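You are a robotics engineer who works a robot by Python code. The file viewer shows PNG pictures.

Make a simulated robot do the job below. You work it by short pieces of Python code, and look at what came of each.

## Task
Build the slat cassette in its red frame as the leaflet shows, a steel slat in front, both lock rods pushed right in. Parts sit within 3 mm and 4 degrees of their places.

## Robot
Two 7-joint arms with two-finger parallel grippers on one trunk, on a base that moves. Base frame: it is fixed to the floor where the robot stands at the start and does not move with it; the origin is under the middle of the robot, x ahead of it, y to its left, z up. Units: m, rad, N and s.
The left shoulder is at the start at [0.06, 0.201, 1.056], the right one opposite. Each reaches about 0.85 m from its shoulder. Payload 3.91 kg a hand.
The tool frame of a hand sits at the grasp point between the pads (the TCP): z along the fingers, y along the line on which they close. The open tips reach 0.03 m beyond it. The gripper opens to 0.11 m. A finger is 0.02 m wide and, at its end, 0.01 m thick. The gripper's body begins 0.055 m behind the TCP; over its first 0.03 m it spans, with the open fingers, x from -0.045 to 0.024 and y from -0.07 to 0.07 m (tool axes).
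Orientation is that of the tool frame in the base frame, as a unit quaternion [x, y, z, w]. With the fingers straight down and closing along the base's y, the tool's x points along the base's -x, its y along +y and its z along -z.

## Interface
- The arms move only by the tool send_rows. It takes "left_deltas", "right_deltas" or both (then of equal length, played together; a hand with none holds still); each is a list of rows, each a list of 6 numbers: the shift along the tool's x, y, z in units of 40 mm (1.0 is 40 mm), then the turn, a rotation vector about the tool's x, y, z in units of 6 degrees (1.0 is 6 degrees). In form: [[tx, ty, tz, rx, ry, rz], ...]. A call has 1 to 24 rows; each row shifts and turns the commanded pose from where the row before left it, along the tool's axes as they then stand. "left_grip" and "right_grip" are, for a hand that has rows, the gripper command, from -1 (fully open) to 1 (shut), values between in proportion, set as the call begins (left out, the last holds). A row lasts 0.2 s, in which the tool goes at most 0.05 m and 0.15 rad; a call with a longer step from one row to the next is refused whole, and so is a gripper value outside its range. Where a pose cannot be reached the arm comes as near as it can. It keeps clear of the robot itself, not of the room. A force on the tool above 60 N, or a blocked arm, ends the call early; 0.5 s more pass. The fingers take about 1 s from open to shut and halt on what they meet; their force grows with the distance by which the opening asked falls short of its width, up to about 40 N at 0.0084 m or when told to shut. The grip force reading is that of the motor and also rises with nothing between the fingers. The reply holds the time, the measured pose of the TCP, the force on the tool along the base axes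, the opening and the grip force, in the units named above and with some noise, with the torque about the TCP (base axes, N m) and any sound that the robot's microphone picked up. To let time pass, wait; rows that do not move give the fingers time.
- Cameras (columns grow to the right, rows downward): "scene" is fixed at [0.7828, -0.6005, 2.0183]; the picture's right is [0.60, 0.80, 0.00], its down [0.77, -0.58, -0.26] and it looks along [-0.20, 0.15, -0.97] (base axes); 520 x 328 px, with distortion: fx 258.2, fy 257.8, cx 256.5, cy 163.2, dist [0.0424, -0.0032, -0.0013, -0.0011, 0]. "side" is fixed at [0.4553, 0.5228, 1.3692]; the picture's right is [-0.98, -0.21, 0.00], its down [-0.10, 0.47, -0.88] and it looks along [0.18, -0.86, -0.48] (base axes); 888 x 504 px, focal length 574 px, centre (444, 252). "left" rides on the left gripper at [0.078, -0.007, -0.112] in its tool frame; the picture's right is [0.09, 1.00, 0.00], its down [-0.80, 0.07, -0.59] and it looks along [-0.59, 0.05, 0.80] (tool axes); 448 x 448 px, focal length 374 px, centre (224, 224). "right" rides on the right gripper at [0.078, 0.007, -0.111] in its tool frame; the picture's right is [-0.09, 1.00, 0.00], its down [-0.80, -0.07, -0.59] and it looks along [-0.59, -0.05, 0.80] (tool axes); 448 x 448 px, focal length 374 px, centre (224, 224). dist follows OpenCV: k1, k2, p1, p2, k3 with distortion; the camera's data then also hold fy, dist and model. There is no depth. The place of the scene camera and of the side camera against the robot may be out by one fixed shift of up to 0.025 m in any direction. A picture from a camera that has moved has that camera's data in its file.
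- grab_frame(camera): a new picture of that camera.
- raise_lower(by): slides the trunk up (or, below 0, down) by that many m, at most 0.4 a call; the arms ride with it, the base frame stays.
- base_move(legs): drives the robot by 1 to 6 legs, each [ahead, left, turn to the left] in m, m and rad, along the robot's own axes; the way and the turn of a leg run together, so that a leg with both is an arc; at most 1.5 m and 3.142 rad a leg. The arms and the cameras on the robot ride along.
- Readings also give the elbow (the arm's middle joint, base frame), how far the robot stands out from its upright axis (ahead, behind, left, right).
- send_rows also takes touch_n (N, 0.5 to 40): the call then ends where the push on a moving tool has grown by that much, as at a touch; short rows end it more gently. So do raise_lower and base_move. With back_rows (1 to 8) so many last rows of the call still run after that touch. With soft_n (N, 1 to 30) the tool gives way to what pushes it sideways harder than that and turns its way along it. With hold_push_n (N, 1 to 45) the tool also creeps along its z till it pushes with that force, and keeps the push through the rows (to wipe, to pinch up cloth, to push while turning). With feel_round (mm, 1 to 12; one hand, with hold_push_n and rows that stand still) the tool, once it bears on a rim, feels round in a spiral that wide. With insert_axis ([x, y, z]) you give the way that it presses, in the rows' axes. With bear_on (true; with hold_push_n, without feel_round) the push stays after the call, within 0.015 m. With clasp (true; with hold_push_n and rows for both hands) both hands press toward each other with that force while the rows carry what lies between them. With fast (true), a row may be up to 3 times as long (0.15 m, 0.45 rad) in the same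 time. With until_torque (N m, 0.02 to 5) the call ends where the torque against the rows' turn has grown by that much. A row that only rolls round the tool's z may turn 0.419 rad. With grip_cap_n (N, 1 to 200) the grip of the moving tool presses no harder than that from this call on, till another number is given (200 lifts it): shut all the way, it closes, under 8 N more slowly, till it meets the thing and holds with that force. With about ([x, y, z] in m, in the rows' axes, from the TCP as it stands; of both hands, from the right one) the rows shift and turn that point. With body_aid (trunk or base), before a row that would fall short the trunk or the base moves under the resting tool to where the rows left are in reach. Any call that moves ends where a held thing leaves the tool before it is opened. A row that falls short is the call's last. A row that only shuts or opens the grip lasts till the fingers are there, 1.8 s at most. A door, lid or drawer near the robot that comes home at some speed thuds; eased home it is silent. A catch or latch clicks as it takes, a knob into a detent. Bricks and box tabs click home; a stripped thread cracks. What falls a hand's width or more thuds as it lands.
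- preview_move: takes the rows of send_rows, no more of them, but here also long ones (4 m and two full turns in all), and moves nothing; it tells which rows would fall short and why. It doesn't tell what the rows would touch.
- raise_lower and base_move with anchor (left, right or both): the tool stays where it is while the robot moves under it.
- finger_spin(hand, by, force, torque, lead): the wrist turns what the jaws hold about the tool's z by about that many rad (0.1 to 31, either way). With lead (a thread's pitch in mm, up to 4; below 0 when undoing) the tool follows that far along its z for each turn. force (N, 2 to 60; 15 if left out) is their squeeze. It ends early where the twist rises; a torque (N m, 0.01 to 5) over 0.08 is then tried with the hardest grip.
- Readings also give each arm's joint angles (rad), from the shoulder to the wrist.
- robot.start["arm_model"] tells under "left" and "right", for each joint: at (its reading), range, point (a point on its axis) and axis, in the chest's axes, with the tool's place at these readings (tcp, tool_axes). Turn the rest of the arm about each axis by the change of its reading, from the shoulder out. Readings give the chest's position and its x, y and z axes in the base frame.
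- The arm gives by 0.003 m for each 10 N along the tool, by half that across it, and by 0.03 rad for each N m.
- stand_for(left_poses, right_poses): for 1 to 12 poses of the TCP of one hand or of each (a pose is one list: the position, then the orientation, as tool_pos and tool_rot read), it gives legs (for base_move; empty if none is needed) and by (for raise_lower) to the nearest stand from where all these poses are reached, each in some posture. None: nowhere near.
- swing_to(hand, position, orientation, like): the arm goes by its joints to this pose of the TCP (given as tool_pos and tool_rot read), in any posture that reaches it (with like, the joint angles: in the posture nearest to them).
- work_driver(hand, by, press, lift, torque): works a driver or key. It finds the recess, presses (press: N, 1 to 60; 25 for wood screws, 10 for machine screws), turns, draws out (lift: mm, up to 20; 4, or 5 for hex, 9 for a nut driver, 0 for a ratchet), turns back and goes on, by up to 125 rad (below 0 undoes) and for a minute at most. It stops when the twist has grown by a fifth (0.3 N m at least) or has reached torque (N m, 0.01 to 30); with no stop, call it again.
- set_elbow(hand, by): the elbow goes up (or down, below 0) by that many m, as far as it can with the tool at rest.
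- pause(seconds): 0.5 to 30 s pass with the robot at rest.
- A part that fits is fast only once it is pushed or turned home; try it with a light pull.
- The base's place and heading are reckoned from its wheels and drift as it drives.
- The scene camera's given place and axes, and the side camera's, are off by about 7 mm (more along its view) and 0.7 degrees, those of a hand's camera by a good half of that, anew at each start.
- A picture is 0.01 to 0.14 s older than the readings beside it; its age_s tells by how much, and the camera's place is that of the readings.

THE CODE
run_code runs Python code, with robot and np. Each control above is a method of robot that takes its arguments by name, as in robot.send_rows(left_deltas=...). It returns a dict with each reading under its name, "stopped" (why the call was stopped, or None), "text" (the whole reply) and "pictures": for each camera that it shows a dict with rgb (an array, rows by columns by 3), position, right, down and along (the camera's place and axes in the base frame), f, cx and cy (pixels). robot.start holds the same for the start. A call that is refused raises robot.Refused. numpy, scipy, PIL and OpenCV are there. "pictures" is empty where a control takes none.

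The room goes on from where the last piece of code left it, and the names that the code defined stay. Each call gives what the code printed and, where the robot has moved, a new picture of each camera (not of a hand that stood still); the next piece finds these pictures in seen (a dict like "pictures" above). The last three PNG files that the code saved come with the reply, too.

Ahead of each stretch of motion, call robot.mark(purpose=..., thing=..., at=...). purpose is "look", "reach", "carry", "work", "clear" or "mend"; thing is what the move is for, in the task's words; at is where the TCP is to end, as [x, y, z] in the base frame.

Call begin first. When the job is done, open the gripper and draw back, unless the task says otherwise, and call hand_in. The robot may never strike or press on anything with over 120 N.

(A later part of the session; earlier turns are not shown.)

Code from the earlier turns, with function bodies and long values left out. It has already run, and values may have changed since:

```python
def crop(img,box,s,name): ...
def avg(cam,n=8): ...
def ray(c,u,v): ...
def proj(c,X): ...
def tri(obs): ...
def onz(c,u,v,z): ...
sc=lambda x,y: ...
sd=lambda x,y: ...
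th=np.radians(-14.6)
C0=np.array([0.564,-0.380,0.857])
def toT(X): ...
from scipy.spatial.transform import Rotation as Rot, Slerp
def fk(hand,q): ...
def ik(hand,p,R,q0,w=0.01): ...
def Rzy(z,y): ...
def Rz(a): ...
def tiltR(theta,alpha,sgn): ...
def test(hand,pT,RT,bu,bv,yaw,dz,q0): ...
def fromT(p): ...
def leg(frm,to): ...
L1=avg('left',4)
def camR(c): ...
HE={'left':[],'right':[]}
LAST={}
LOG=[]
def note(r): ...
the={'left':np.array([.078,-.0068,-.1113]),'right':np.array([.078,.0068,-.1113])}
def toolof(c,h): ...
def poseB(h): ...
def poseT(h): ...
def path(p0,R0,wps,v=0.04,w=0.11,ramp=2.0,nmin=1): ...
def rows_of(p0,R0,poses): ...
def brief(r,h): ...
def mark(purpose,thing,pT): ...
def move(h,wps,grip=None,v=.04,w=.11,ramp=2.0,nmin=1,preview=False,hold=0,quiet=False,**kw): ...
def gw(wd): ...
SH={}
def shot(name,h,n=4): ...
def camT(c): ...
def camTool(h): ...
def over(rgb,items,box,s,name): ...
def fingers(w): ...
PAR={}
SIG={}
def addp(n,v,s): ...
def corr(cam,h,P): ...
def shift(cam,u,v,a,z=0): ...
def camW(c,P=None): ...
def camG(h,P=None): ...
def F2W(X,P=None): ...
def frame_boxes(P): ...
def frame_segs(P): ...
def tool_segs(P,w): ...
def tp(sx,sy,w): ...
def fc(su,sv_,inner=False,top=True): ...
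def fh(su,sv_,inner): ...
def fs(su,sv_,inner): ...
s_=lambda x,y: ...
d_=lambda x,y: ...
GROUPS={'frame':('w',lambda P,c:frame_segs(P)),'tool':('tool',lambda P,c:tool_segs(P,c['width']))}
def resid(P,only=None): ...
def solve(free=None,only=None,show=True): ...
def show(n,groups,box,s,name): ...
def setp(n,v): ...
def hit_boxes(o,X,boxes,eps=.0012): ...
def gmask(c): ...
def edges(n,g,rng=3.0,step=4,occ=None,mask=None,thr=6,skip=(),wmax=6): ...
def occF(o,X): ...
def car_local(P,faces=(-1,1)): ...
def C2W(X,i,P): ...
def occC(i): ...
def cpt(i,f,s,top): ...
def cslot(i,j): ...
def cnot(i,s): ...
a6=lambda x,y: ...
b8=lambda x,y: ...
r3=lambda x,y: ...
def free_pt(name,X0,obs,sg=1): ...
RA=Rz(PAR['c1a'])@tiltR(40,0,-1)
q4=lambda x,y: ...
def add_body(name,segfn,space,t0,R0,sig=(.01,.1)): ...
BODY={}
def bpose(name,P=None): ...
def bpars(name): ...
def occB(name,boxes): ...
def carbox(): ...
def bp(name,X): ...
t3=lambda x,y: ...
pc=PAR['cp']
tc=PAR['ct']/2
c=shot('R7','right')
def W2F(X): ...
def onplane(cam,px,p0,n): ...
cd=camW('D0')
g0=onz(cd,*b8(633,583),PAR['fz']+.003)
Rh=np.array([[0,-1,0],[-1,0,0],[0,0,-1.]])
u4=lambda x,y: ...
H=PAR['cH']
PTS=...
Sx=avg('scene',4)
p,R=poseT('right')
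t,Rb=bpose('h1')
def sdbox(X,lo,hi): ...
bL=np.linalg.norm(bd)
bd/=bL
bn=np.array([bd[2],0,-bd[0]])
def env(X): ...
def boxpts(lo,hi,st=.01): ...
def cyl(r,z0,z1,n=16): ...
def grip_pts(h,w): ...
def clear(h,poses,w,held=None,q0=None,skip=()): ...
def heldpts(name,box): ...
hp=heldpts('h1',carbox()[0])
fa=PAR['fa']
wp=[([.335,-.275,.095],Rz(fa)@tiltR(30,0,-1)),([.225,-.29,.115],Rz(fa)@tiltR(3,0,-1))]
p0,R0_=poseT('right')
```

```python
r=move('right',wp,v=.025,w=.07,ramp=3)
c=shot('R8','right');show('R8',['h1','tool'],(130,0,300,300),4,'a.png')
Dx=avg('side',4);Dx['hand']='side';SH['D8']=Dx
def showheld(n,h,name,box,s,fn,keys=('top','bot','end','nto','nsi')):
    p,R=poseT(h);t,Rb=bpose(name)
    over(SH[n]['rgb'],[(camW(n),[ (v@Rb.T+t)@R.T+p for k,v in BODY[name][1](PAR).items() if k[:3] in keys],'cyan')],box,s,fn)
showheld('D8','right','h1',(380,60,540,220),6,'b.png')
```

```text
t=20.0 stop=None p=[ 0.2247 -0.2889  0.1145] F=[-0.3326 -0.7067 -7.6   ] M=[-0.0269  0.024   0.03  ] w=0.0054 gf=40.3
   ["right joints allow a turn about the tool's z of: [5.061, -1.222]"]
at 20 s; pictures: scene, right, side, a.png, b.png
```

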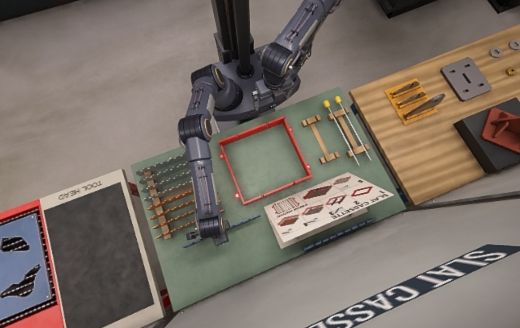

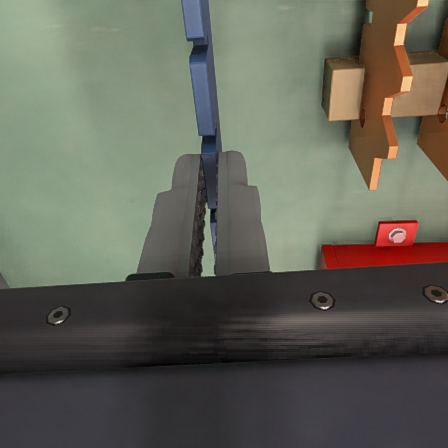

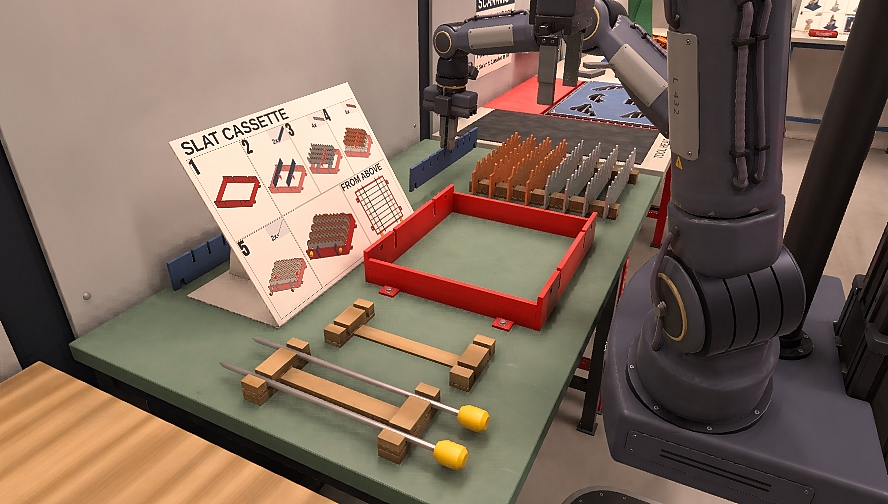

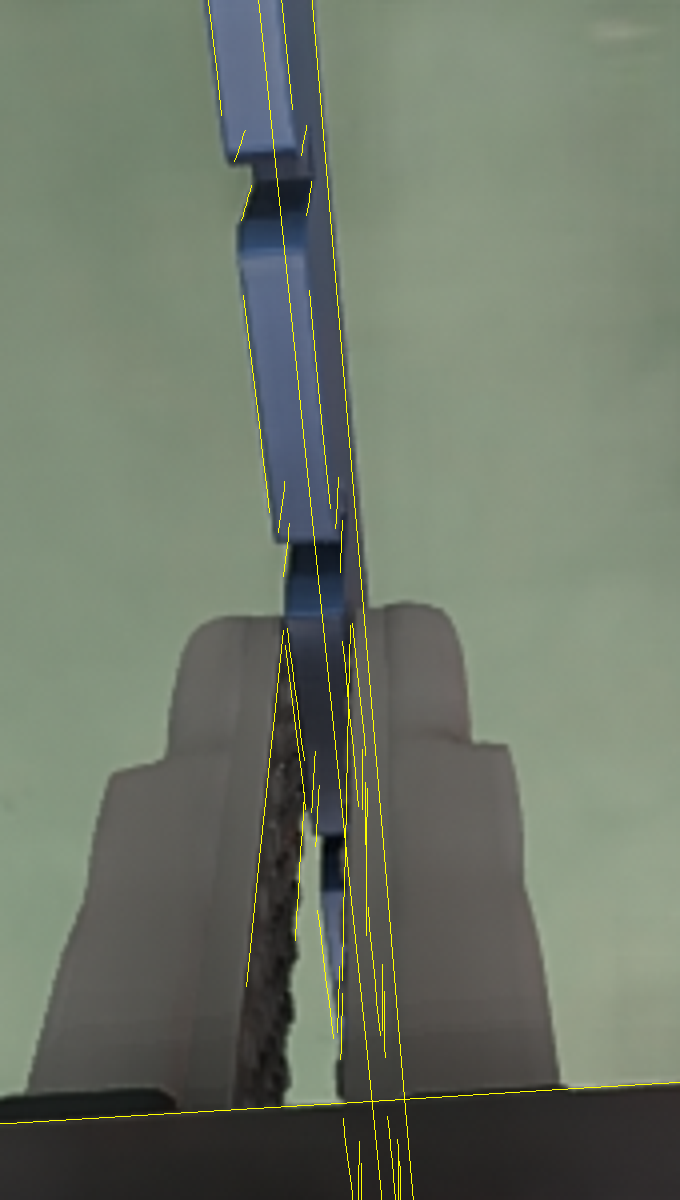

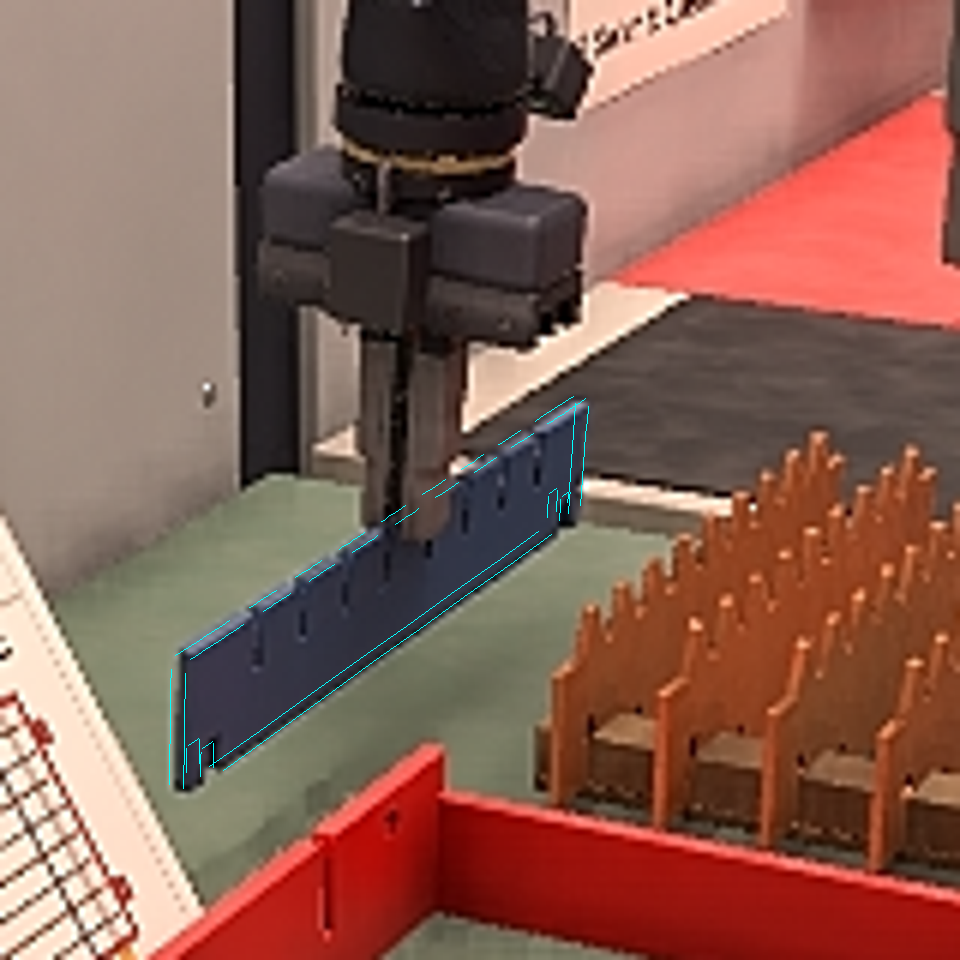

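```python
Rdown=np.diag([-1.,1,-1])
def Ry(yawdeg): return Rz(PAR['fa']+np.radians(yawdeg))@Rdown   # yaw 90: camera to the right
tgt=F2W([0,-PAR['sv'],.152])
wp=[([.185,-.28,.17],Ry(75)),([.07,-.19,.18],Ry(25)),(tgt,Ry(0))]
p0,R0_=poseT('right');print(R0_[:,0],Ry(90)[:,0]);print(clear('right',path(p0,R0_,wp,v=.03,w=.09,ramp=3),.006,hp))
r=move('right',wp,v=.03,w=.09,ramp=3,preview=True)
```

```text
[-0.0158 -0.9999  0.0009] [-0.0143 -0.9999  0.    ]
[(('held', 'frame'), np.float64(0.0146), 20), (('held', 'board'), np.float64(0.029), 1), (('held', 'slats'), np.float64(0.036), 4), (('held', 'table'), np.float64(0.0468), 0), (('held', 'base'), np.float64(0.0529), 0), (('fing', 'slats'), np.float64(0.0822), 6), (('held', 'gusR'), np.float64(0.0925), 20)]
21 every row is in reach
at 20 s; pictures: scene, side
```

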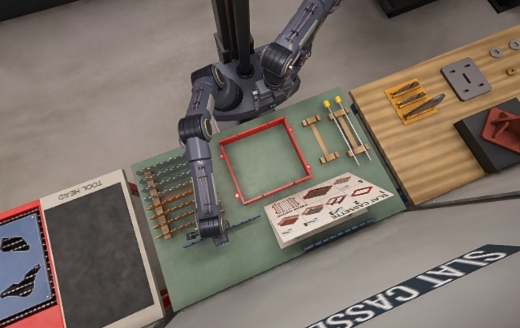

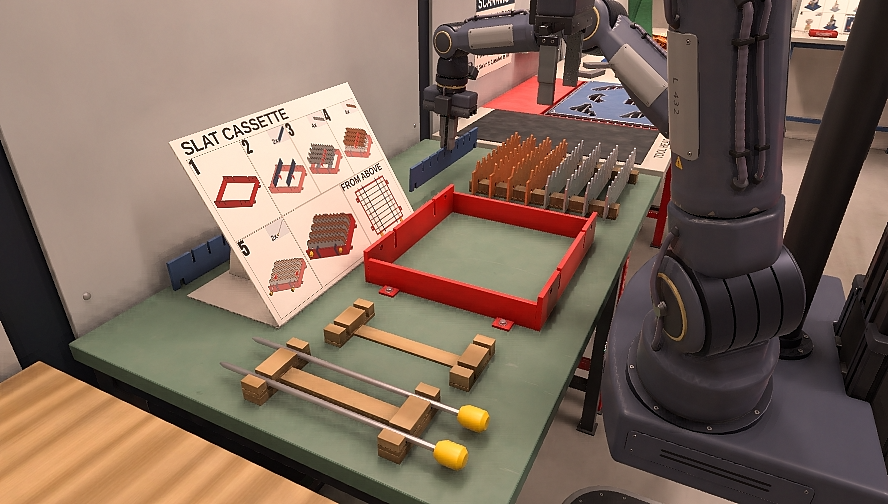

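```python
r=move('right',wp,v=.03,w=.09,ramp=3)
c=shot('R9','right');show('R9',['h1','frame'],(0,0,448,300),3,'a.png')
def fixed(name,cam,n=4):
    c=avg(cam,n);c['hand']=cam;SH[name]=c;return c
fixed('D9','side');showheld('D9','right','h1',(400,100,620,280),6,'b.png')
shot('L9','left');showheld('L9','right','h1',(0,0,300,300),4,'c.png')
```

```text
t=25.0 stop=None p=[ 0.0072 -0.0792  0.1453] F=[-0.4375  0.0927 -8.6   ] M=[ 0.0164  0.0559 -0.02  ] w=0.0054 gf=40.0
   ["right joints allow a turn about the tool's z of: [3.142, -3.491]"]
at 25 s; pictures: scene, right, side, a.png, b.png, c.png
```

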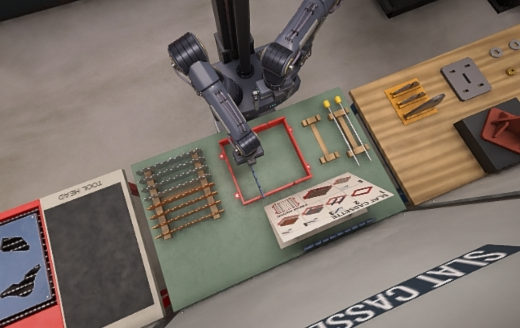

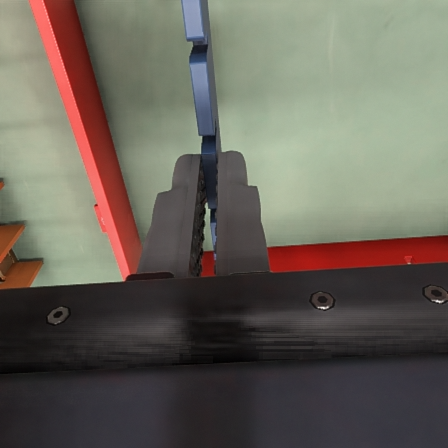

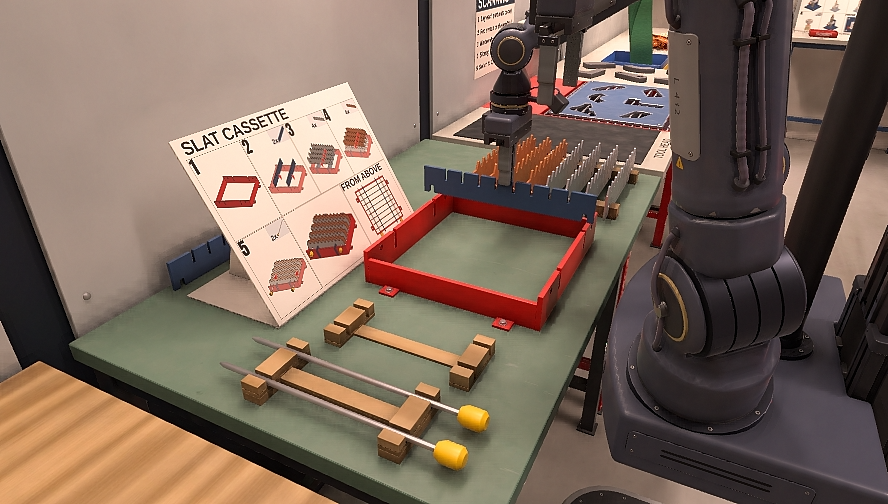

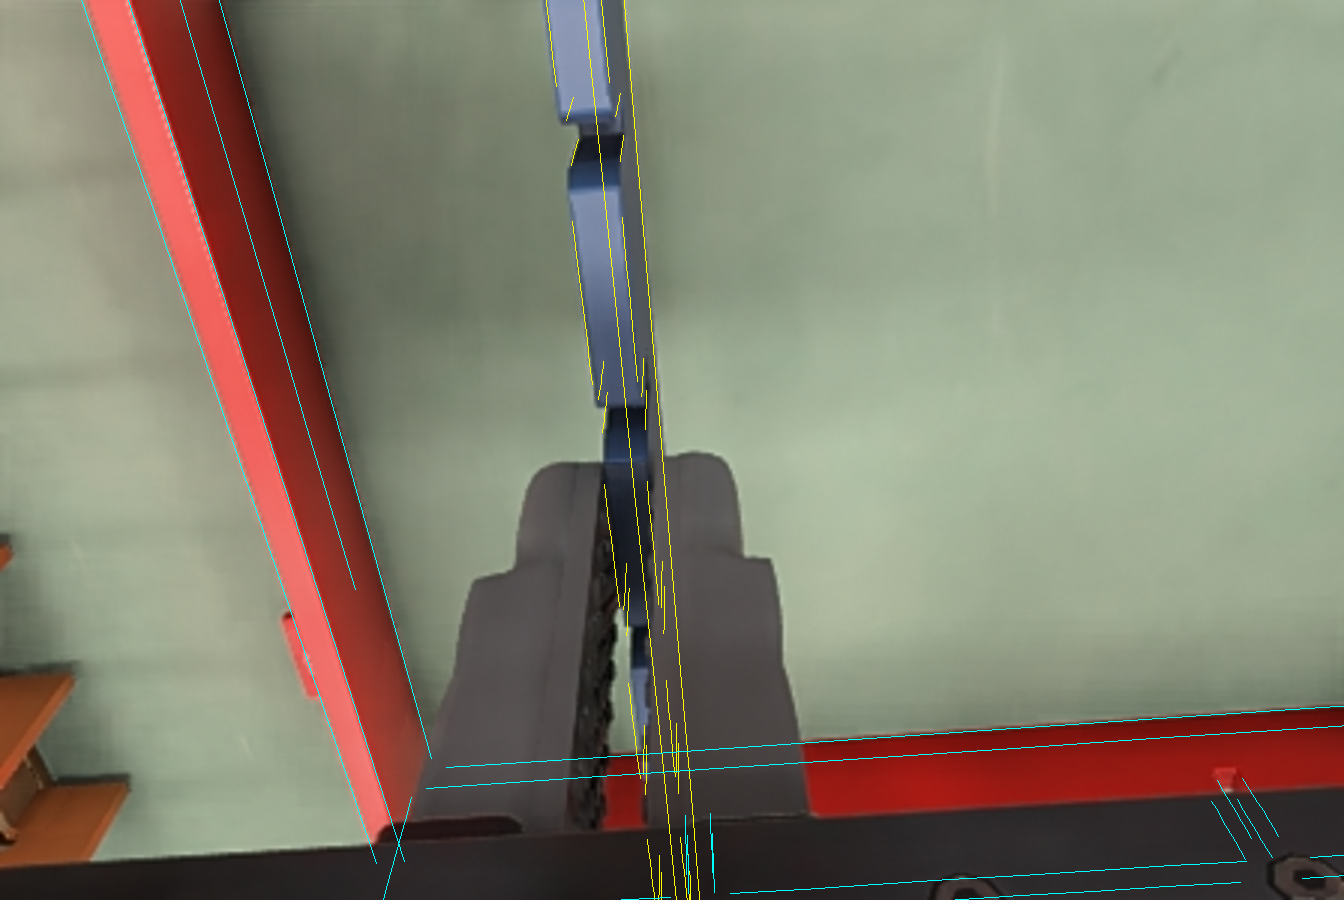

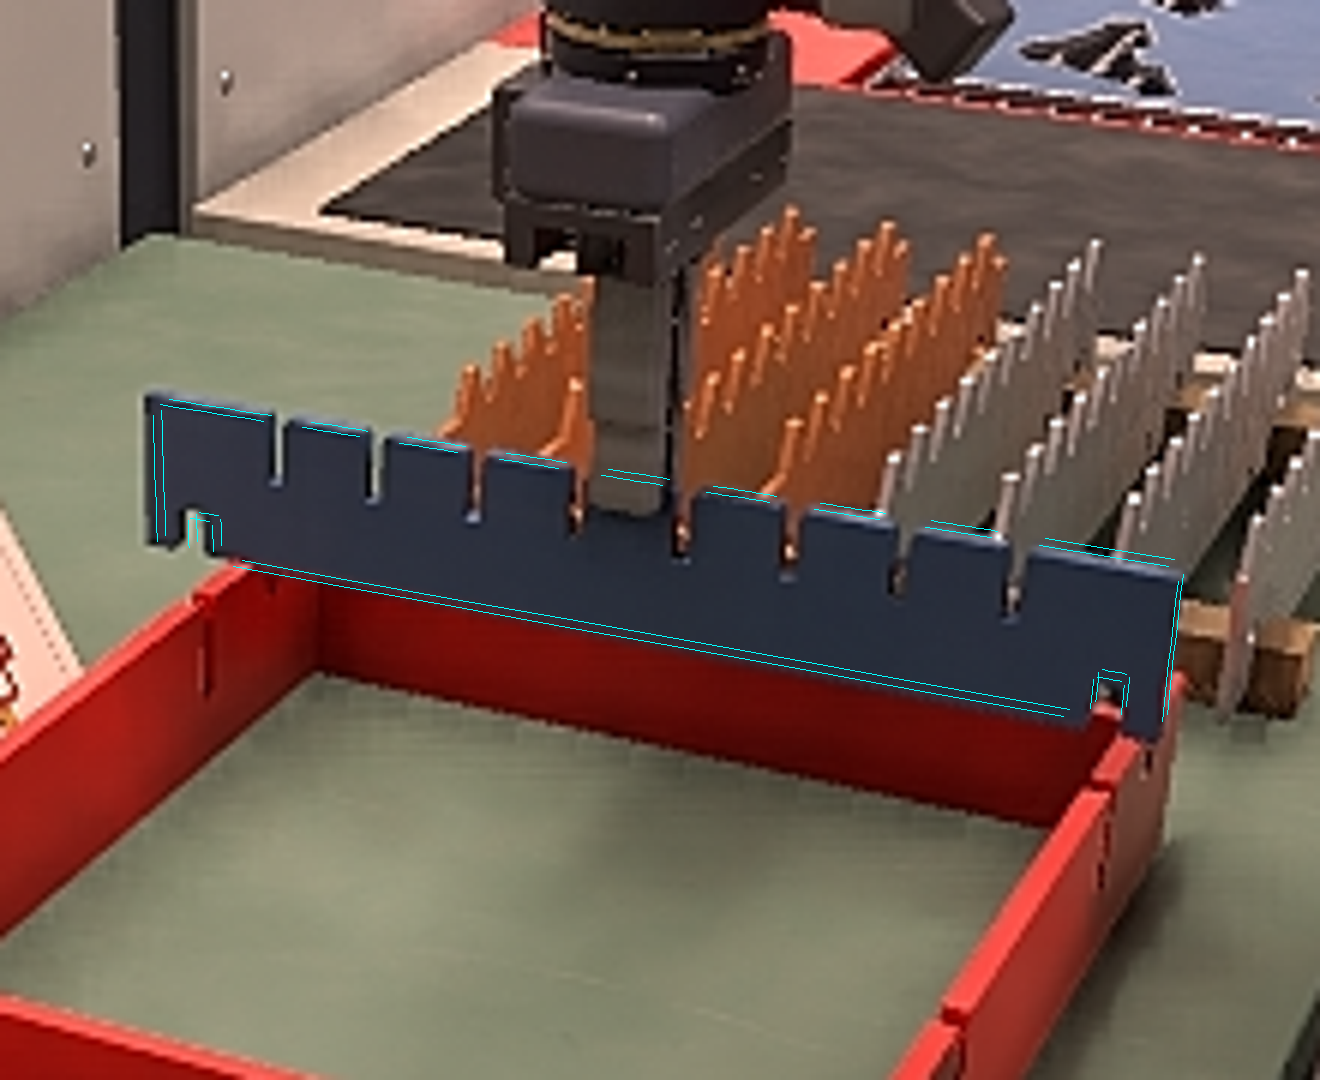

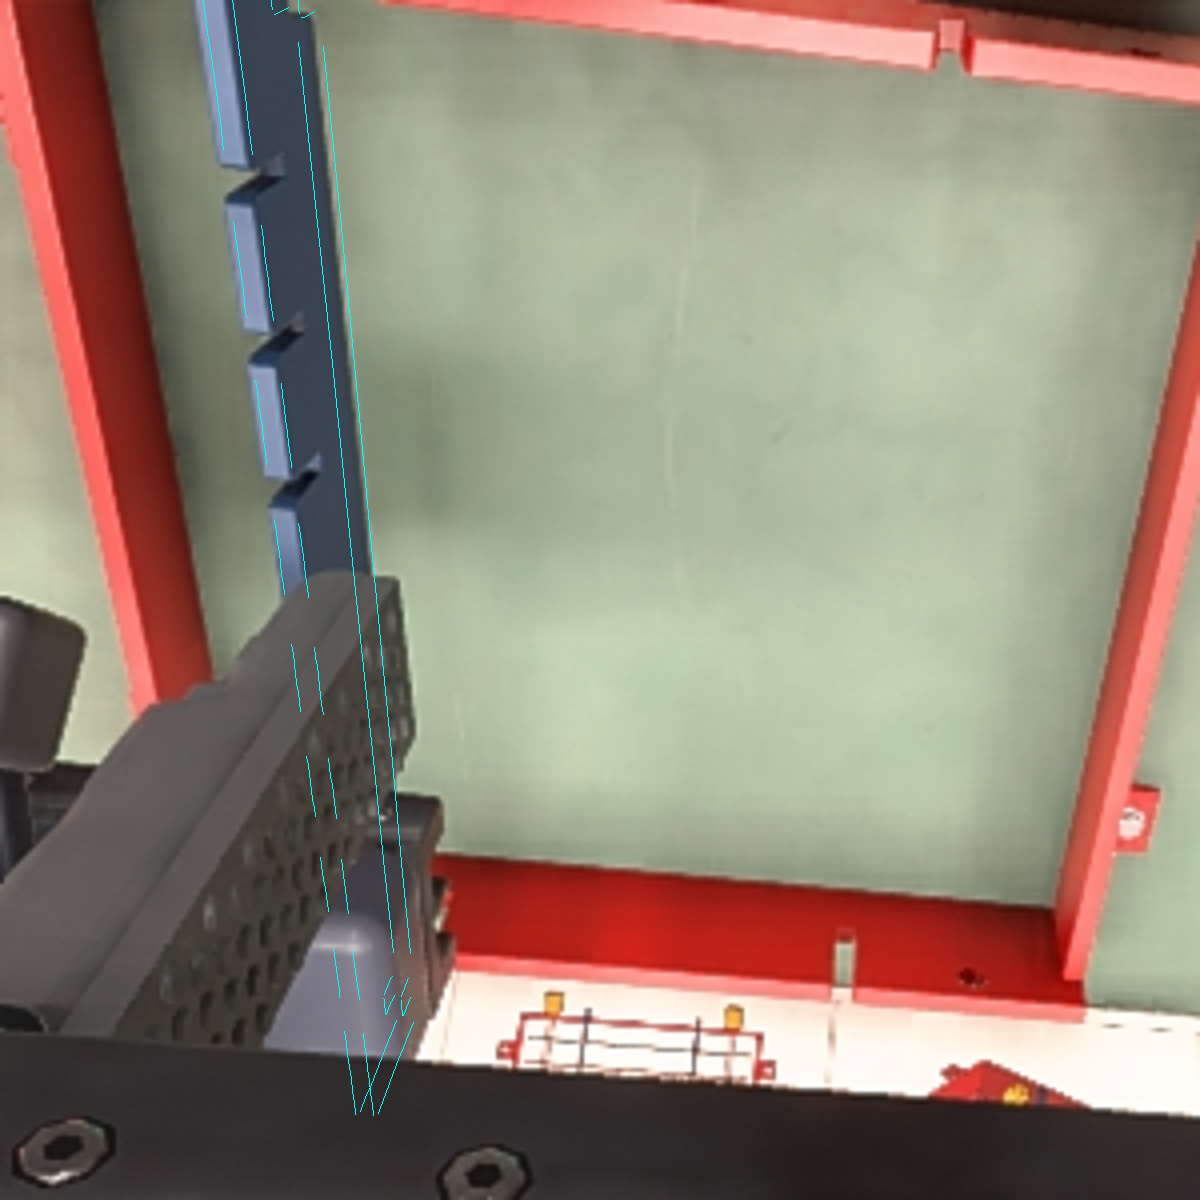

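```python
print(np.std([l['left_tool_pos'] for l in LOG[1:]],0),np.mean([l['left_tool_pos'] for l in LOG[1:]],0),poseB('left')[0],toolof(L1,'left')[0])
print(np.mean([t for t,R in HE['right']],0),np.std([t for t,R in HE['right']],0),Rot.from_matrix([R for t,R in HE['right']]).mean().as_euler('ZYZ',degrees=True))
def toolT(n):
    c=SH[n];p,R=toolof(c,c['hand']);return Rz(-th)@(p-C0),Rz(-th)@R
def add_heldview(g,name,handshot):
    p,R=toolT(handshot)
    GROUPS[g]=('w',lambda P,c:{k:v@R.T+p for k,v in GROUPS[name][1](P,c).items()})
    return lambda boxes:(lambda o,X:occB(name,boxes)(R.T@(o-p),R.T@(X-p))), (lambda X:(lambda P:R@bp(name,X)(P)+p))
occ9,pt9=add_heldview('h1w9','h1','R9');occ8,pt8=add_heldview('h1w8','h1','R8')
e6=lambda x,y:(400+x/6,100+y/6)
def cl(f,s,z): return lambda P:[f*P['ct']/2,s*P['cL'],z*P['cH']]
# the face toward +v is local -x
print(toolT('R9')[1]@bpose('h1')[1])
PTS+=[('D9','w',pt9(cl(-1,1,1)),e6(145,396),1),('D9','w',pt9(cl(-1,1,0)),e6(149,545),1),('D9','w',pt9(cl(-1,-1,1)),e6(1181,577),1),('D9','w',pt9(cl(-1,-1,0)),e6(1158,740),1)]
for j,px in enumerate([(1012,620),(897,600),(787,580),(682,561),(577,538),(474,521),(373,503),(275,486)]):
    PTS.append(('D9','w',pt9((lambda j:lambda P:[-P['ct']/2,(j-3.5)*P['cp'],P['cz']])(j)),e6(*px),1))
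solve(bpars('h1'),['D9','R7'],show=False)
def boxmask(n,*boxes):
    m=np.zeros(SH[n]['rgb'].shape[:2],np.uint8)
    for x0,y0,x1,y1 in boxes: m[y0:y1,x0:x1]=1
    return m
for it in range(2):
    rg=2.5-it*.8
    edges('D9','h1w9',rng=rg,occ=occ9(carbox()),mask=boxmask('D9',(496,150,517,188)),skip=('top1','slot1','nside1','ntop1'))
    edges('L9','h1w9',rng=rg,occ=occ9(carbox()),mask=boxmask('L9',(0,140,130,448)),skip=('slot1',))
    edges('R9','h1',rng=rg,occ=occB('h1',carbox()),mask=boxmask('R9',(0,140,448,448)),skip=('slot',))
    edges('R9','frame',rng=rg,occ=occF,mask=boxmask('R9',(170,0,230,448)))
    edges('R8','frame',rng=rg+1,occ=occF,mask=boxmask('R8',(370,215,425,250)))
    solve([k for k in PAR if not k.startswith('k1')],show=it==1)
showheld('D9','right','h1',(400,140,620,260),6,'b.png',keys=('top','bot','end','nto','nsi','slo'))
```

```text
[0.0003 0.0004 0.0003] [ 0.4744 -0.2895  1.2053] [ 0.4732 -0.2905  1.2043] [ 0.4736 -0.2902  1.2047]
[ 0.0783  0.0065 -0.1111] [0.0005 0.0011 0.0002] [-175.0131   36.4082  -89.873 ]
[[-0.0295  0.9992  0.0278]
 [-0.9995 -0.0293 -0.0066]
 [-0.0058 -0.028   0.9996]]
rms 0.444 2644 left_t0=-3.0±0.1 left_r0=-3.7±0.5 left_t1=0.1±0.1 left_r1=4.9±0.5 left_t2=-6.2±0.2 left_r2=-7.5±0.6 right_t0=4.2±0.0 right_r0=-1.4±0.6 right_t1=0.6±0.1 right_r1=6.5±0.3 right_t2=-0.2±0.2 right_r2=-2.6±0.4 scene_t0=-0.8±8.1 scene_r0=-10.8±9.3 scene_t1=3.3±11.3 scene_r1=5.0±6.3 scene_t2=-7.2±3.9 scene_r2=7.1±3.6 side_t0=-17.4±1.2 side_r0=-0.8±1.0 side_t1=1.4±1.1 side_r1=16.9±1.1 side_t2=7.4±0.8 side_r2=1.9±0.9 s0u=0.1±0.2 s0v=-5.8±0.2 s0a=-6.6±1.5 fu=8.0±0.2 fv=-3.5±0.1 fa=-14.0±0.8 fz=-6.9±0.2 padx=9.7±0.0 pady=0.7±0.0 tipz=29.8±0.2 railx=22.3±1.4 railz=-55.3±1.4 A=154.0±0.1 t1=7.9±0.1 B=164.3±0.2 H1=59.5±0.2 Bs=164.0±0.1 t2=7.6±0.1 H2=44.2±0.2 sv=74.8±0.2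 sw=7.1±0.4 sz=25.6±0.9 hv=121.8±0.7 hz=48.4±0.8 cL=166.1±0.3 ct=5.8±0.0 cH=51.4±0.1 cp=33.9±0.0 cw=4.7±0.1 cz=30.3±0.4 nu=149.9±0.6 nw=8.0±1.1 nz=14.3±0.7 c1u=419.6±0.2 c1v=-232.7±0.1 c1a=-20.8±0.9 c2u=429.4±1.1 c2v=155.5±1.1 c2a=-12.7±8.0 wu=450.0±20.0 eu=383.6±1.5 ev0=-85.6±2.0 ev1=336.6±1.8 tb=443.0±20.0 wsL0=442.6±4.1 wsL1=452.6±2.4 wsL2=52.4±2.8 wsR0=446.0±3.3 wsR1=-530.4±4.9 wsR2=49.8±3.6 lTL0=338.7±3.7 lTL1=338.2±3.0 lTL2=266.8±1.9 lTR0=342.6±3.0 lTR1=-85.9±3.8 lTR2=265.4±2.2 tBL0=434.9±2.4 tBL1=501.7±1.6 tBL2=-0.0±0.1 tFR0=-218.1±1.0 tFR1=-577.4±1.1 tFR2=0.0±0.1 tFL0=-219.9±1.6 tFL1=496.9±1.6 tFL2=0.0±0.1 h1_t0=-0.7±0.2 h1_r0=-4.3±2.1 h1_t1=0.4±0.1 h1_r1=-1.5±2.1 h1_t2=74.9±0.3 h1_r2=-7.5±1.6
at 25 s; pictures: b.png
```

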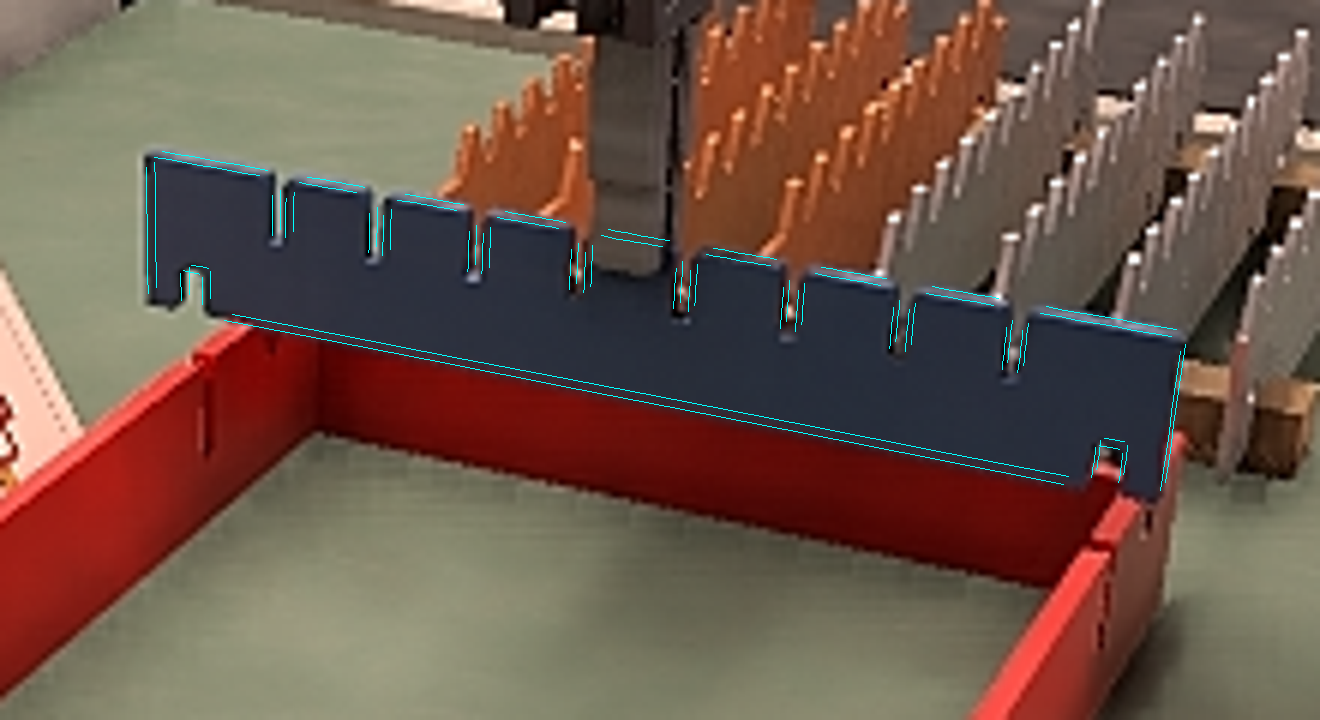

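```python
def tool_for(name,tF,RF):
    t,Rb=bpose(name);RW=Rz(PAR['fa'])@RF;R=RW@Rb.T;return F2W(tF)-R@t,R
def bodyF(h,name):
    p,R=poseT(h);t,Rb=bpose(name);RF=Rz(-PAR['fa'])@R@Rb;return W2F(R@t+p),RF
RFc=Rz(-np.pi/2)
t,RF=bodyF('right','h1');print(t,Rot.from_matrix(RF@RFc.T).as_rotvec())
sv=PAR['sv']
wp=[tool_for('h1',[0,-sv,.067],RFc),tool_for('h1',[0,-sv,.045],RFc)]
mark('carry','blue carrier (right one)',tool_for('h1',[0,-sv,.0113],RFc)[0])
r=move('right',wp,v=.006,ramp=1,touch_n=5)
t,RF=bodyF('right','h1');print(t,Rot.from_matrix(RF@RFc.T).as_rotvec())
fixed('D10','side');showheld('D10','right','h1',(400,140,620,280),6,'b.png')
```

```text
[ 0.0004 -0.0752  0.0773] [0.0058 0.0062 0.0032]
t=26.9 stop=None p=[ 0.0075 -0.078   0.1133] F=[ 0.1472 -0.1683 -7.8   ] M=[ 0.0025 -0.0097  0.01  ] w=0.0054 gf=39.6
   ["right joints allow a turn about the tool's z of: [2.618, -3.665]"]
[ 0.0016 -0.0745  0.0453] [-0.0015 -0.007   0.0034]
at 27 s; pictures: scene, right, side, b.png
```

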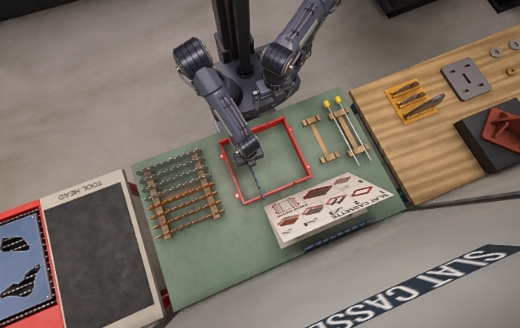

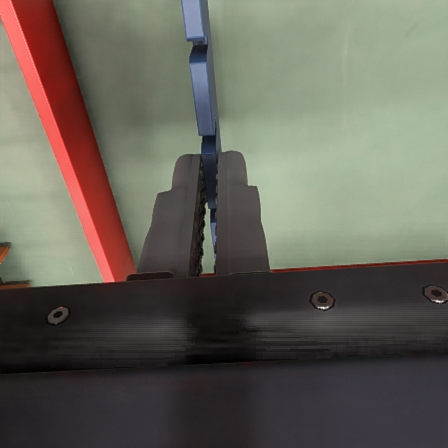

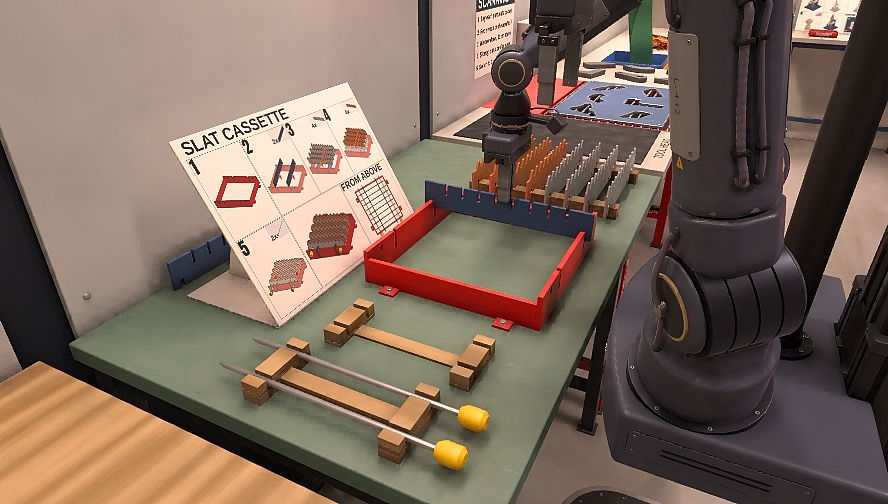

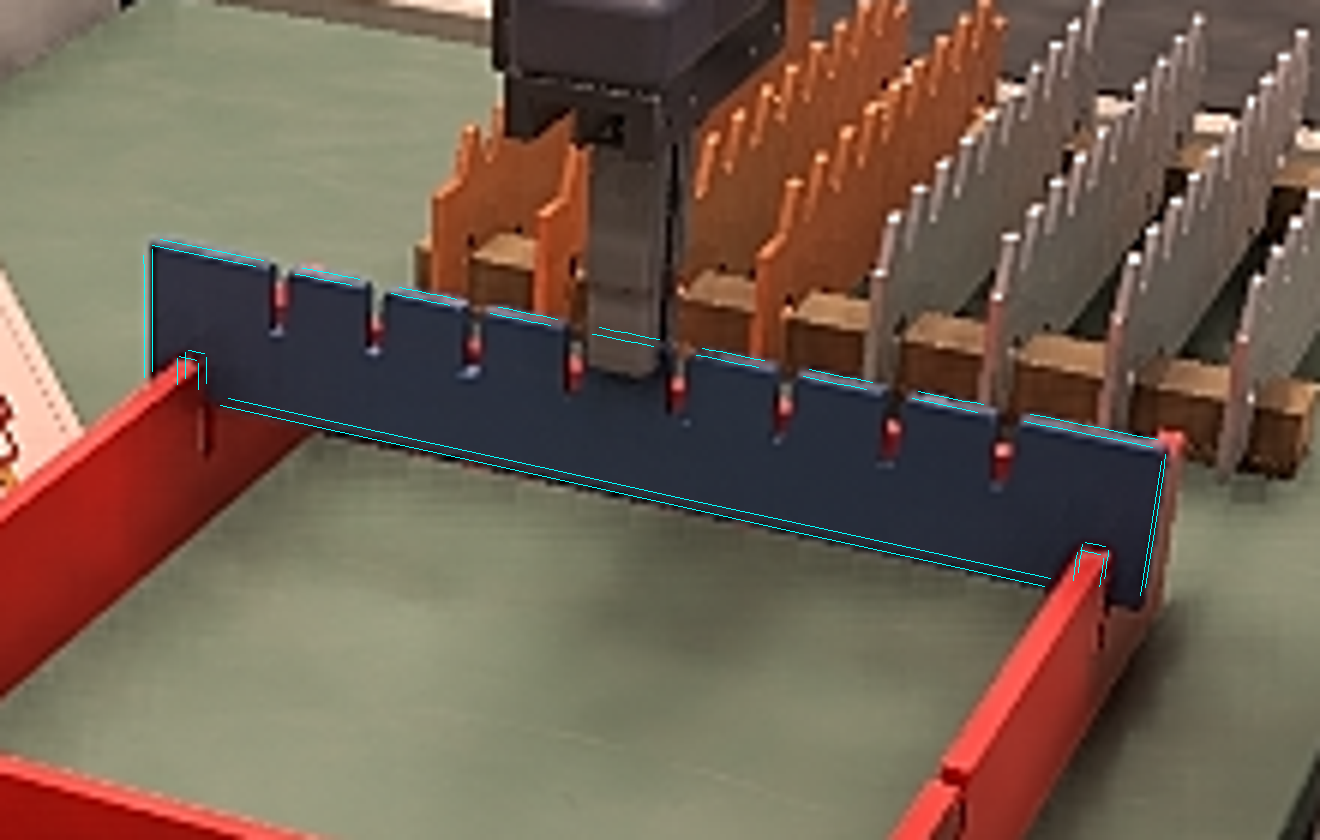

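```python
p,R=poseT('right')
r=move('right',[(p+[-.0005,0,-.039],R)],v=.006,ramp=1,touch_n=9)
t,RF=bodyF('right','h1');print(t,Rot.from_matrix(RF@RFc.T).as_rotvec())
fixed('D11','side');showheld('D11','right','h1',(400,150,620,290),6,'b.png')
```

```text
t=29.3 stop=stopped in row 8 (right hand): the force on the tool changed by as much as was asked; the commanded pose now lies on the row's line, as far along as the tool got p=[ 0.0066 -0.0792  0.0773] F=[ 0.6522  0.2732 -6.7   ] M=[ 0.005  -0.0194  0.06  ] w=0.0054 gf=40.2
   ["right joints allow a turn about the tool's z of: [2.269, -3.84]", "stopped in row 8 (right hand): the force on the tool changed by as much as was asked; the commanded pose now lies on the row's line, as far along as the tool got"]
[ 0.0005 -0.0757  0.0094] [-0.0004 -0.0038  0.005 ]
at 29 s; pictures: scene, right, side, b.png
```

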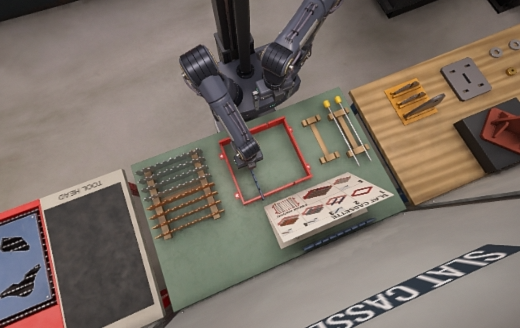

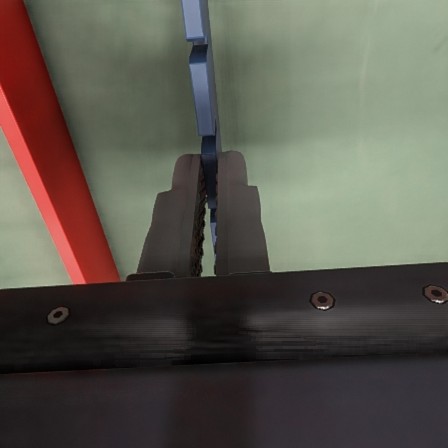

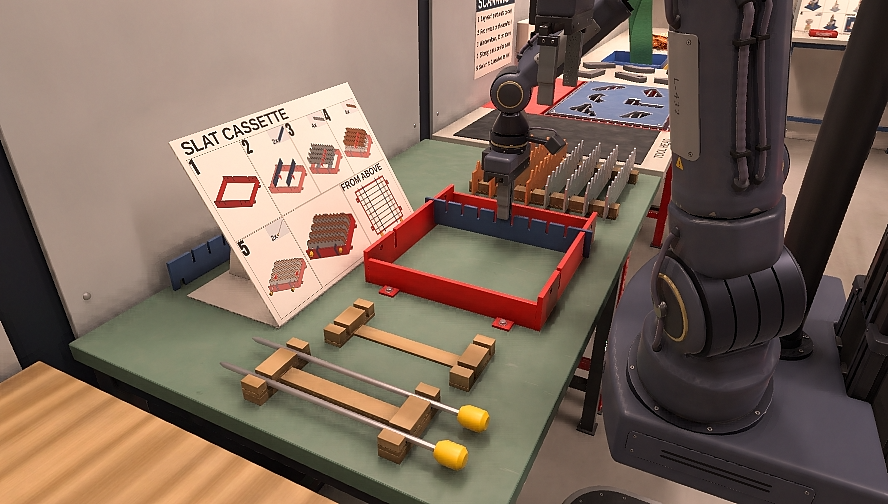

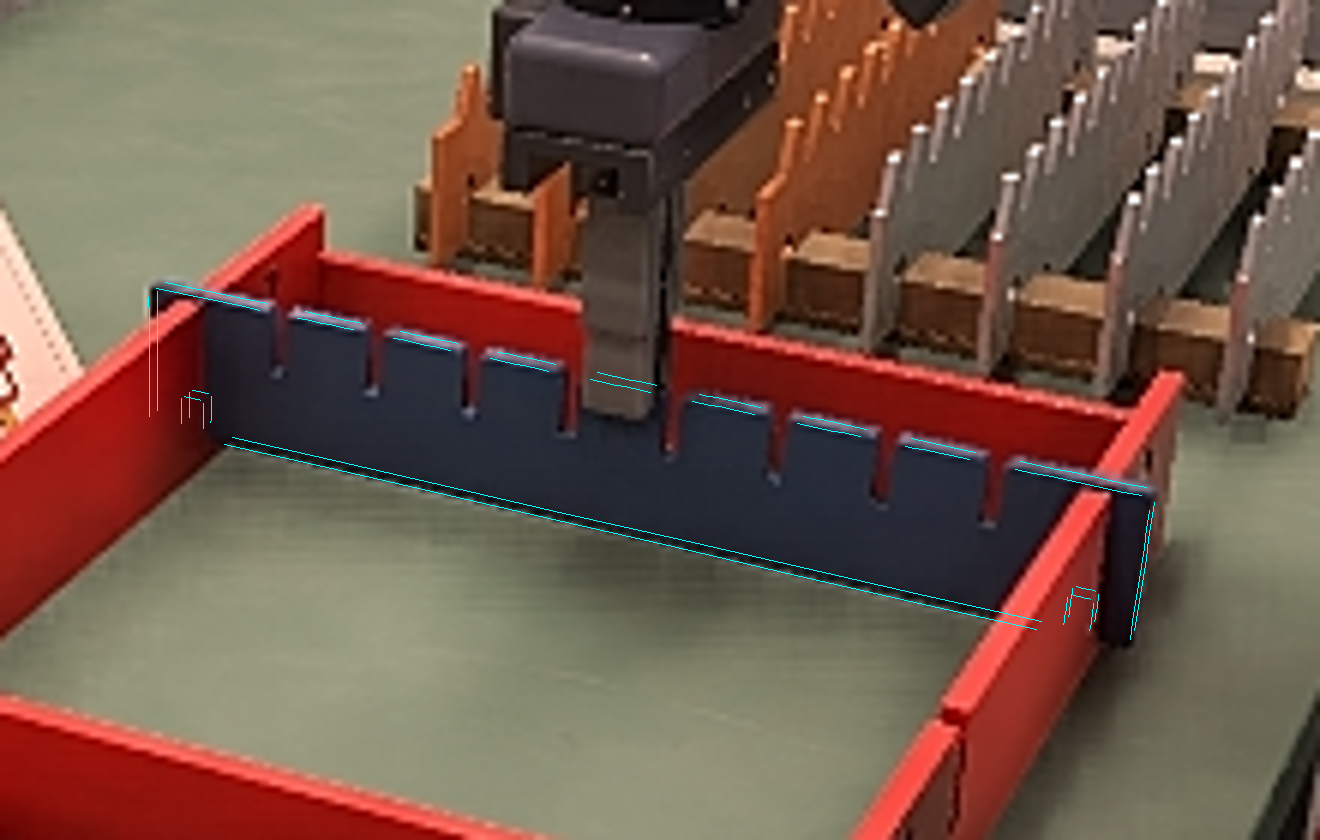

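```python
cs=camW('S0');cd=camW('D0')
X,e=tri([(cs,*s_(1168,541)),(cd,39.5,361)]);print('wood corner',W2F(X),e)
X,e=tri([(cs,*s_(917,89)),(camW('L0'),1045/3,30+555/3)]);print('wood front corner',W2F(X),e)
def chest():
    return Rz(-th)@(np.array(LAST['chest position'])-C0),Rz(-th)@np.array(LAST['chest axes']).T
def armfit(h,p,R,q0):
    o,Rc=chest();q,e=ik(h,Rc.T@(p-o),Rc.T@R,q0);return q,e,fk(h,q)[2]@Rc.T+o
def armclear(P):
    out={}
    for nm,X,rad in(('wristJ',P[5:6],.055),('fore',np.linspace(P[3],P[5],12),.045),('elbow',P[3:4],.07)):
        d={k:v.min()-rad for k,v in env(X).items()};k=min(d,key=d.get);out[nm]=(k,round(float(d[k]),3))
    return out
def dragR(beta,az):
    b=np.radians(beta);a=np.radians(az)
    return Rzy([np.sin(b)*np.cos(a),-np.sin(b)*np.sin(a),-np.cos(b)],[np.cos(b)*np.cos(a),-np.cos(b)*np.sin(a),np.sin(b)])
print(chest()[0],dragR(60,30))
def c2top(v): return np.array([PAR['c2u']-PAR['c2a']*(v-PAR['c2v']),v,PAR['fz']+PAR['cH']])
qL=np.array(LAST['left_joint angles'])
for beta,az,v in[(60,30,.305),(60,30,.49),(65,30,.305),(65,30,.49),(70,30,.30),(70,30,.48),(70,25,.48),(70,20,.48),(75,25,.48)]:
    R=dragR(beta,az);p=c2top(v)-R@[0,.0175,.03]-[.008*(v>.4),0,0]
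    q,e,P=armfit('left',p,R,np.array([0,1.3,-.3,.6,-1,-.7,0]))
    print(beta,az,v,q,round(e,4),armclear(P),clear('left',[(p,R)],.035)[:3])
```

```text
wood corner [ 0.4351  0.5384 -0.0035] [0.0054, 0.0054]
wood front corner [-0.1768  0.537  -0.005 ] [0.0025, 0.0025]
[-0.416   0.0913  0.1987] [[ 0.5    0.433  0.75 ]
 [ 0.866 -0.25  -0.433]
 [-0.     0.866 -0.5  ]]
60 30 0.305 [ 0.0032  1.3581 -0.7483  0.6332 -1.518  -0.7665 -0.0306] 0.0 {'wristJ': ('board', 0.033), 'fore': ('board', 0.043), 'elbow': ('rods', 0.167)} [(('fing', 'table'), np.float64(0.0125), 0), (('fing', 'base'), np.float64(0.0134), 0), (('wrist', 'board'), np.float64(0.0147), 0)]
60 30 0.49 [ 0.4365  1.4746 -0.8605  0.0649 -1.5696 -0.9683  0.2015] 0.0174 {'wristJ': ('wood', 0.097), 'fore': ('rods', 0.092), 'elbow': ('rods', 0.077)} [(('fing', 'table'), np.float64(0.0125), 0), (('fing', 'wood'), np.float64(0.0164), 0), (('fing', 'post'), np.float64(0.0201), 0)]
65 30 0.305 [ 0.0311  1.3525 -0.6591  0.6734 -1.413  -0.7513 -0.2045] 0.0 {'wristJ': ('board', 0.036), 'fore': ('board', 0.046), 'elbow': ('rods', 0.164)} [(('fing', 'base'), np.float64(0.0098), 0), (('fing', 'table'), np.float64(0.0107), 0), (('body', 'table'), np.float64(0.0117), 0)]
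65 30 0.49 [ 0.456   1.4961 -0.8005  0.0649 -1.5084 -0.9553  0.1138] 0.0154 {'wristJ': ('wood', 0.08), 'fore': ('rods', 0.081), 'elbow': ('rods', 0.068)} [(('fing', 'table'), np.float64(0.0107), 0), (('body', 'wood'), np.float64(0.0117), 0), (('fing', 'wood'), np.float64(0.013), 0)]
70 30 0.3 [ 0.053   1.3584 -0.5841  0.7032 -1.2967 -0.7532 -0.372 ] 0.0 {'wristJ': ('rods', 0.027), 'fore': ('rods', 0.037), 'elbow': ('rods', 0.158)} [(('body', 'table'), np.float64(0.0021), 0), (('body', 'base'), np.float64(0.0025), 0), (('fing', 'base'), np.float64(0.0064), 0)]
70 30 0.48 [ 0.4629  1.5233 -0.7405  0.0649 -1.4468 -0.9475  0.0265] 0.0111 {'wristJ': ('wood', 0.061), 'fore': ('rods', 0.067), 'elbow': ('rods', 0.059)} [(('body', 'wood'), np.float64(0.0021), 0), (('fing', 'table'), np.float64(0.0092), 0), (('fing', 'wood'), np.float64(0.016), 0)]
70 25 0.48 [ 0.4264  1.4987 -0.7277  0.1465 -1.4348 -0.8938  0.0087] 0.0 {'wristJ': ('wood', 0.06), 'fore': ('rods', 0.069), 'elbow': ('rods', 0.07)} [(('body', 'wood'), np.float64(0.0021), 0), (('fing', 'table'), np.float64(0.0092), 0), (('body', 'table'), np.float64(0.0102), 0)]
70 20 0.48 [ 0.3229  1.3901 -0.6625  0.4482 -1.3608 -0.8065 -0.1748] 0.0 {'wristJ': ('wood', 0.06), 'fore': ('wood', 0.07), 'elbow': ('rods', 0.116)} [(('body', 'wood'), np.float64(0.0021), 0), (('body', 'table'), np.float64(0.0021), 0), (('fing', 'table'), np.float64(0.0092), 0)]
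75 25 0.48 [ 0.4472  1.5266 -0.6613  0.1388 -1.3641 -0.8914 -0.0983] 0.0 {'wristJ': ('wood', 0.04), 'fore': ('wood', 0.05), 'elbow': ('rods', 0.059)} [(('body', 'wood'), np.float64(-0.0072), 0), (('fing', 'table'), np.float64(0.0064), 0), (('body', 'table'), np.float64(0.0073), 0)]
at 29 s; pictures: none, as the robot has not moved
```

```python
print(LAST['stands out'],toT(LAST['right_elbow']),toT(LAST['left_elbow']))
for nm,o in {'icon':[(cs,790/3,205/3),(cd,660+275/2.5,1028/2.5)],'led':[(cs,853/3,163/3),(cd,802,499)]}.items():
    X,e=tri([(camW('S0'),*o[0][1:]),(camW('D0'),*o[1][1:])])
    # to start robot frame
    Xs=Rz(-PAR['s0a'])@(X-[PAR['s0u'],PAR['s0v'],0]);print(nm,fromT(Xs)-[0.0011,-.0003,0],e)
o,Rc=chest()
arc=[[.12+.05*(1-(y/.24)**2),y,z] for z in(-.175,) for y in np.linspace(-.24,.24,9)]
sh=[np.array(arc)@Rc.T+o,(np.array(arc)+[0,0,-.06])@Rc.T+o,np.array([[.12,.24,-.175],[-.1,.24,-.175]])@Rc.T+o,np.array([[.12,.24,-.235],[-.1,.24,-.235]])@Rc.T+o]
edge=[F2W([[-.219,-.577,0],[-.219,.5,0]]),F2W([[-.219,-.577,-.03],[-.219,.5,-.03]])]
over(SH['D11']['rgb'],[(cd,sh,'yellow'),(cd,edge,'cyan')],(480,240,888,504),3,'a.png')
fixed('S11','scene')
bs=[np.array([[.36,.25,z],[.36,-.25,z],[-.287,-.25,z],[-.287,.25,z],[.36,.25,z]])@Rc.T+[o[0],o[1],-.857] for z in(.0,.28)]
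over(SH['S11']['rgb'],[(cs,sh,'yellow'),(cs,edge,'cyan'),(cs,bs,'lime')],(170,40,360,160),7,'b.png')
print('leg',onz(camW('L0'),751/3,30+137/3,-.857),onz(camW('L0'),768/3,30+88/3,-.857),onz(camW('L0'),811/3,30+104/3,-.857))
```

```text
[0.476, 0.287, 0.3, 0.297] [-0.2133 -0.1308  0.5019] [-0.2886  0.3174  0.5277]
icon [ 0.1716 -0.0796  0.847 ] [0.001, 0.001]
led [0.1762 0.0552 0.8511] [0.0022, 0.0022]
leg [-0.109   0.4471 -0.857 ] [-0.1636  0.4451 -0.857 ] [-0.1644  0.4967 -0.857 ]
at 29 s; pictures: a.png, b.png
```

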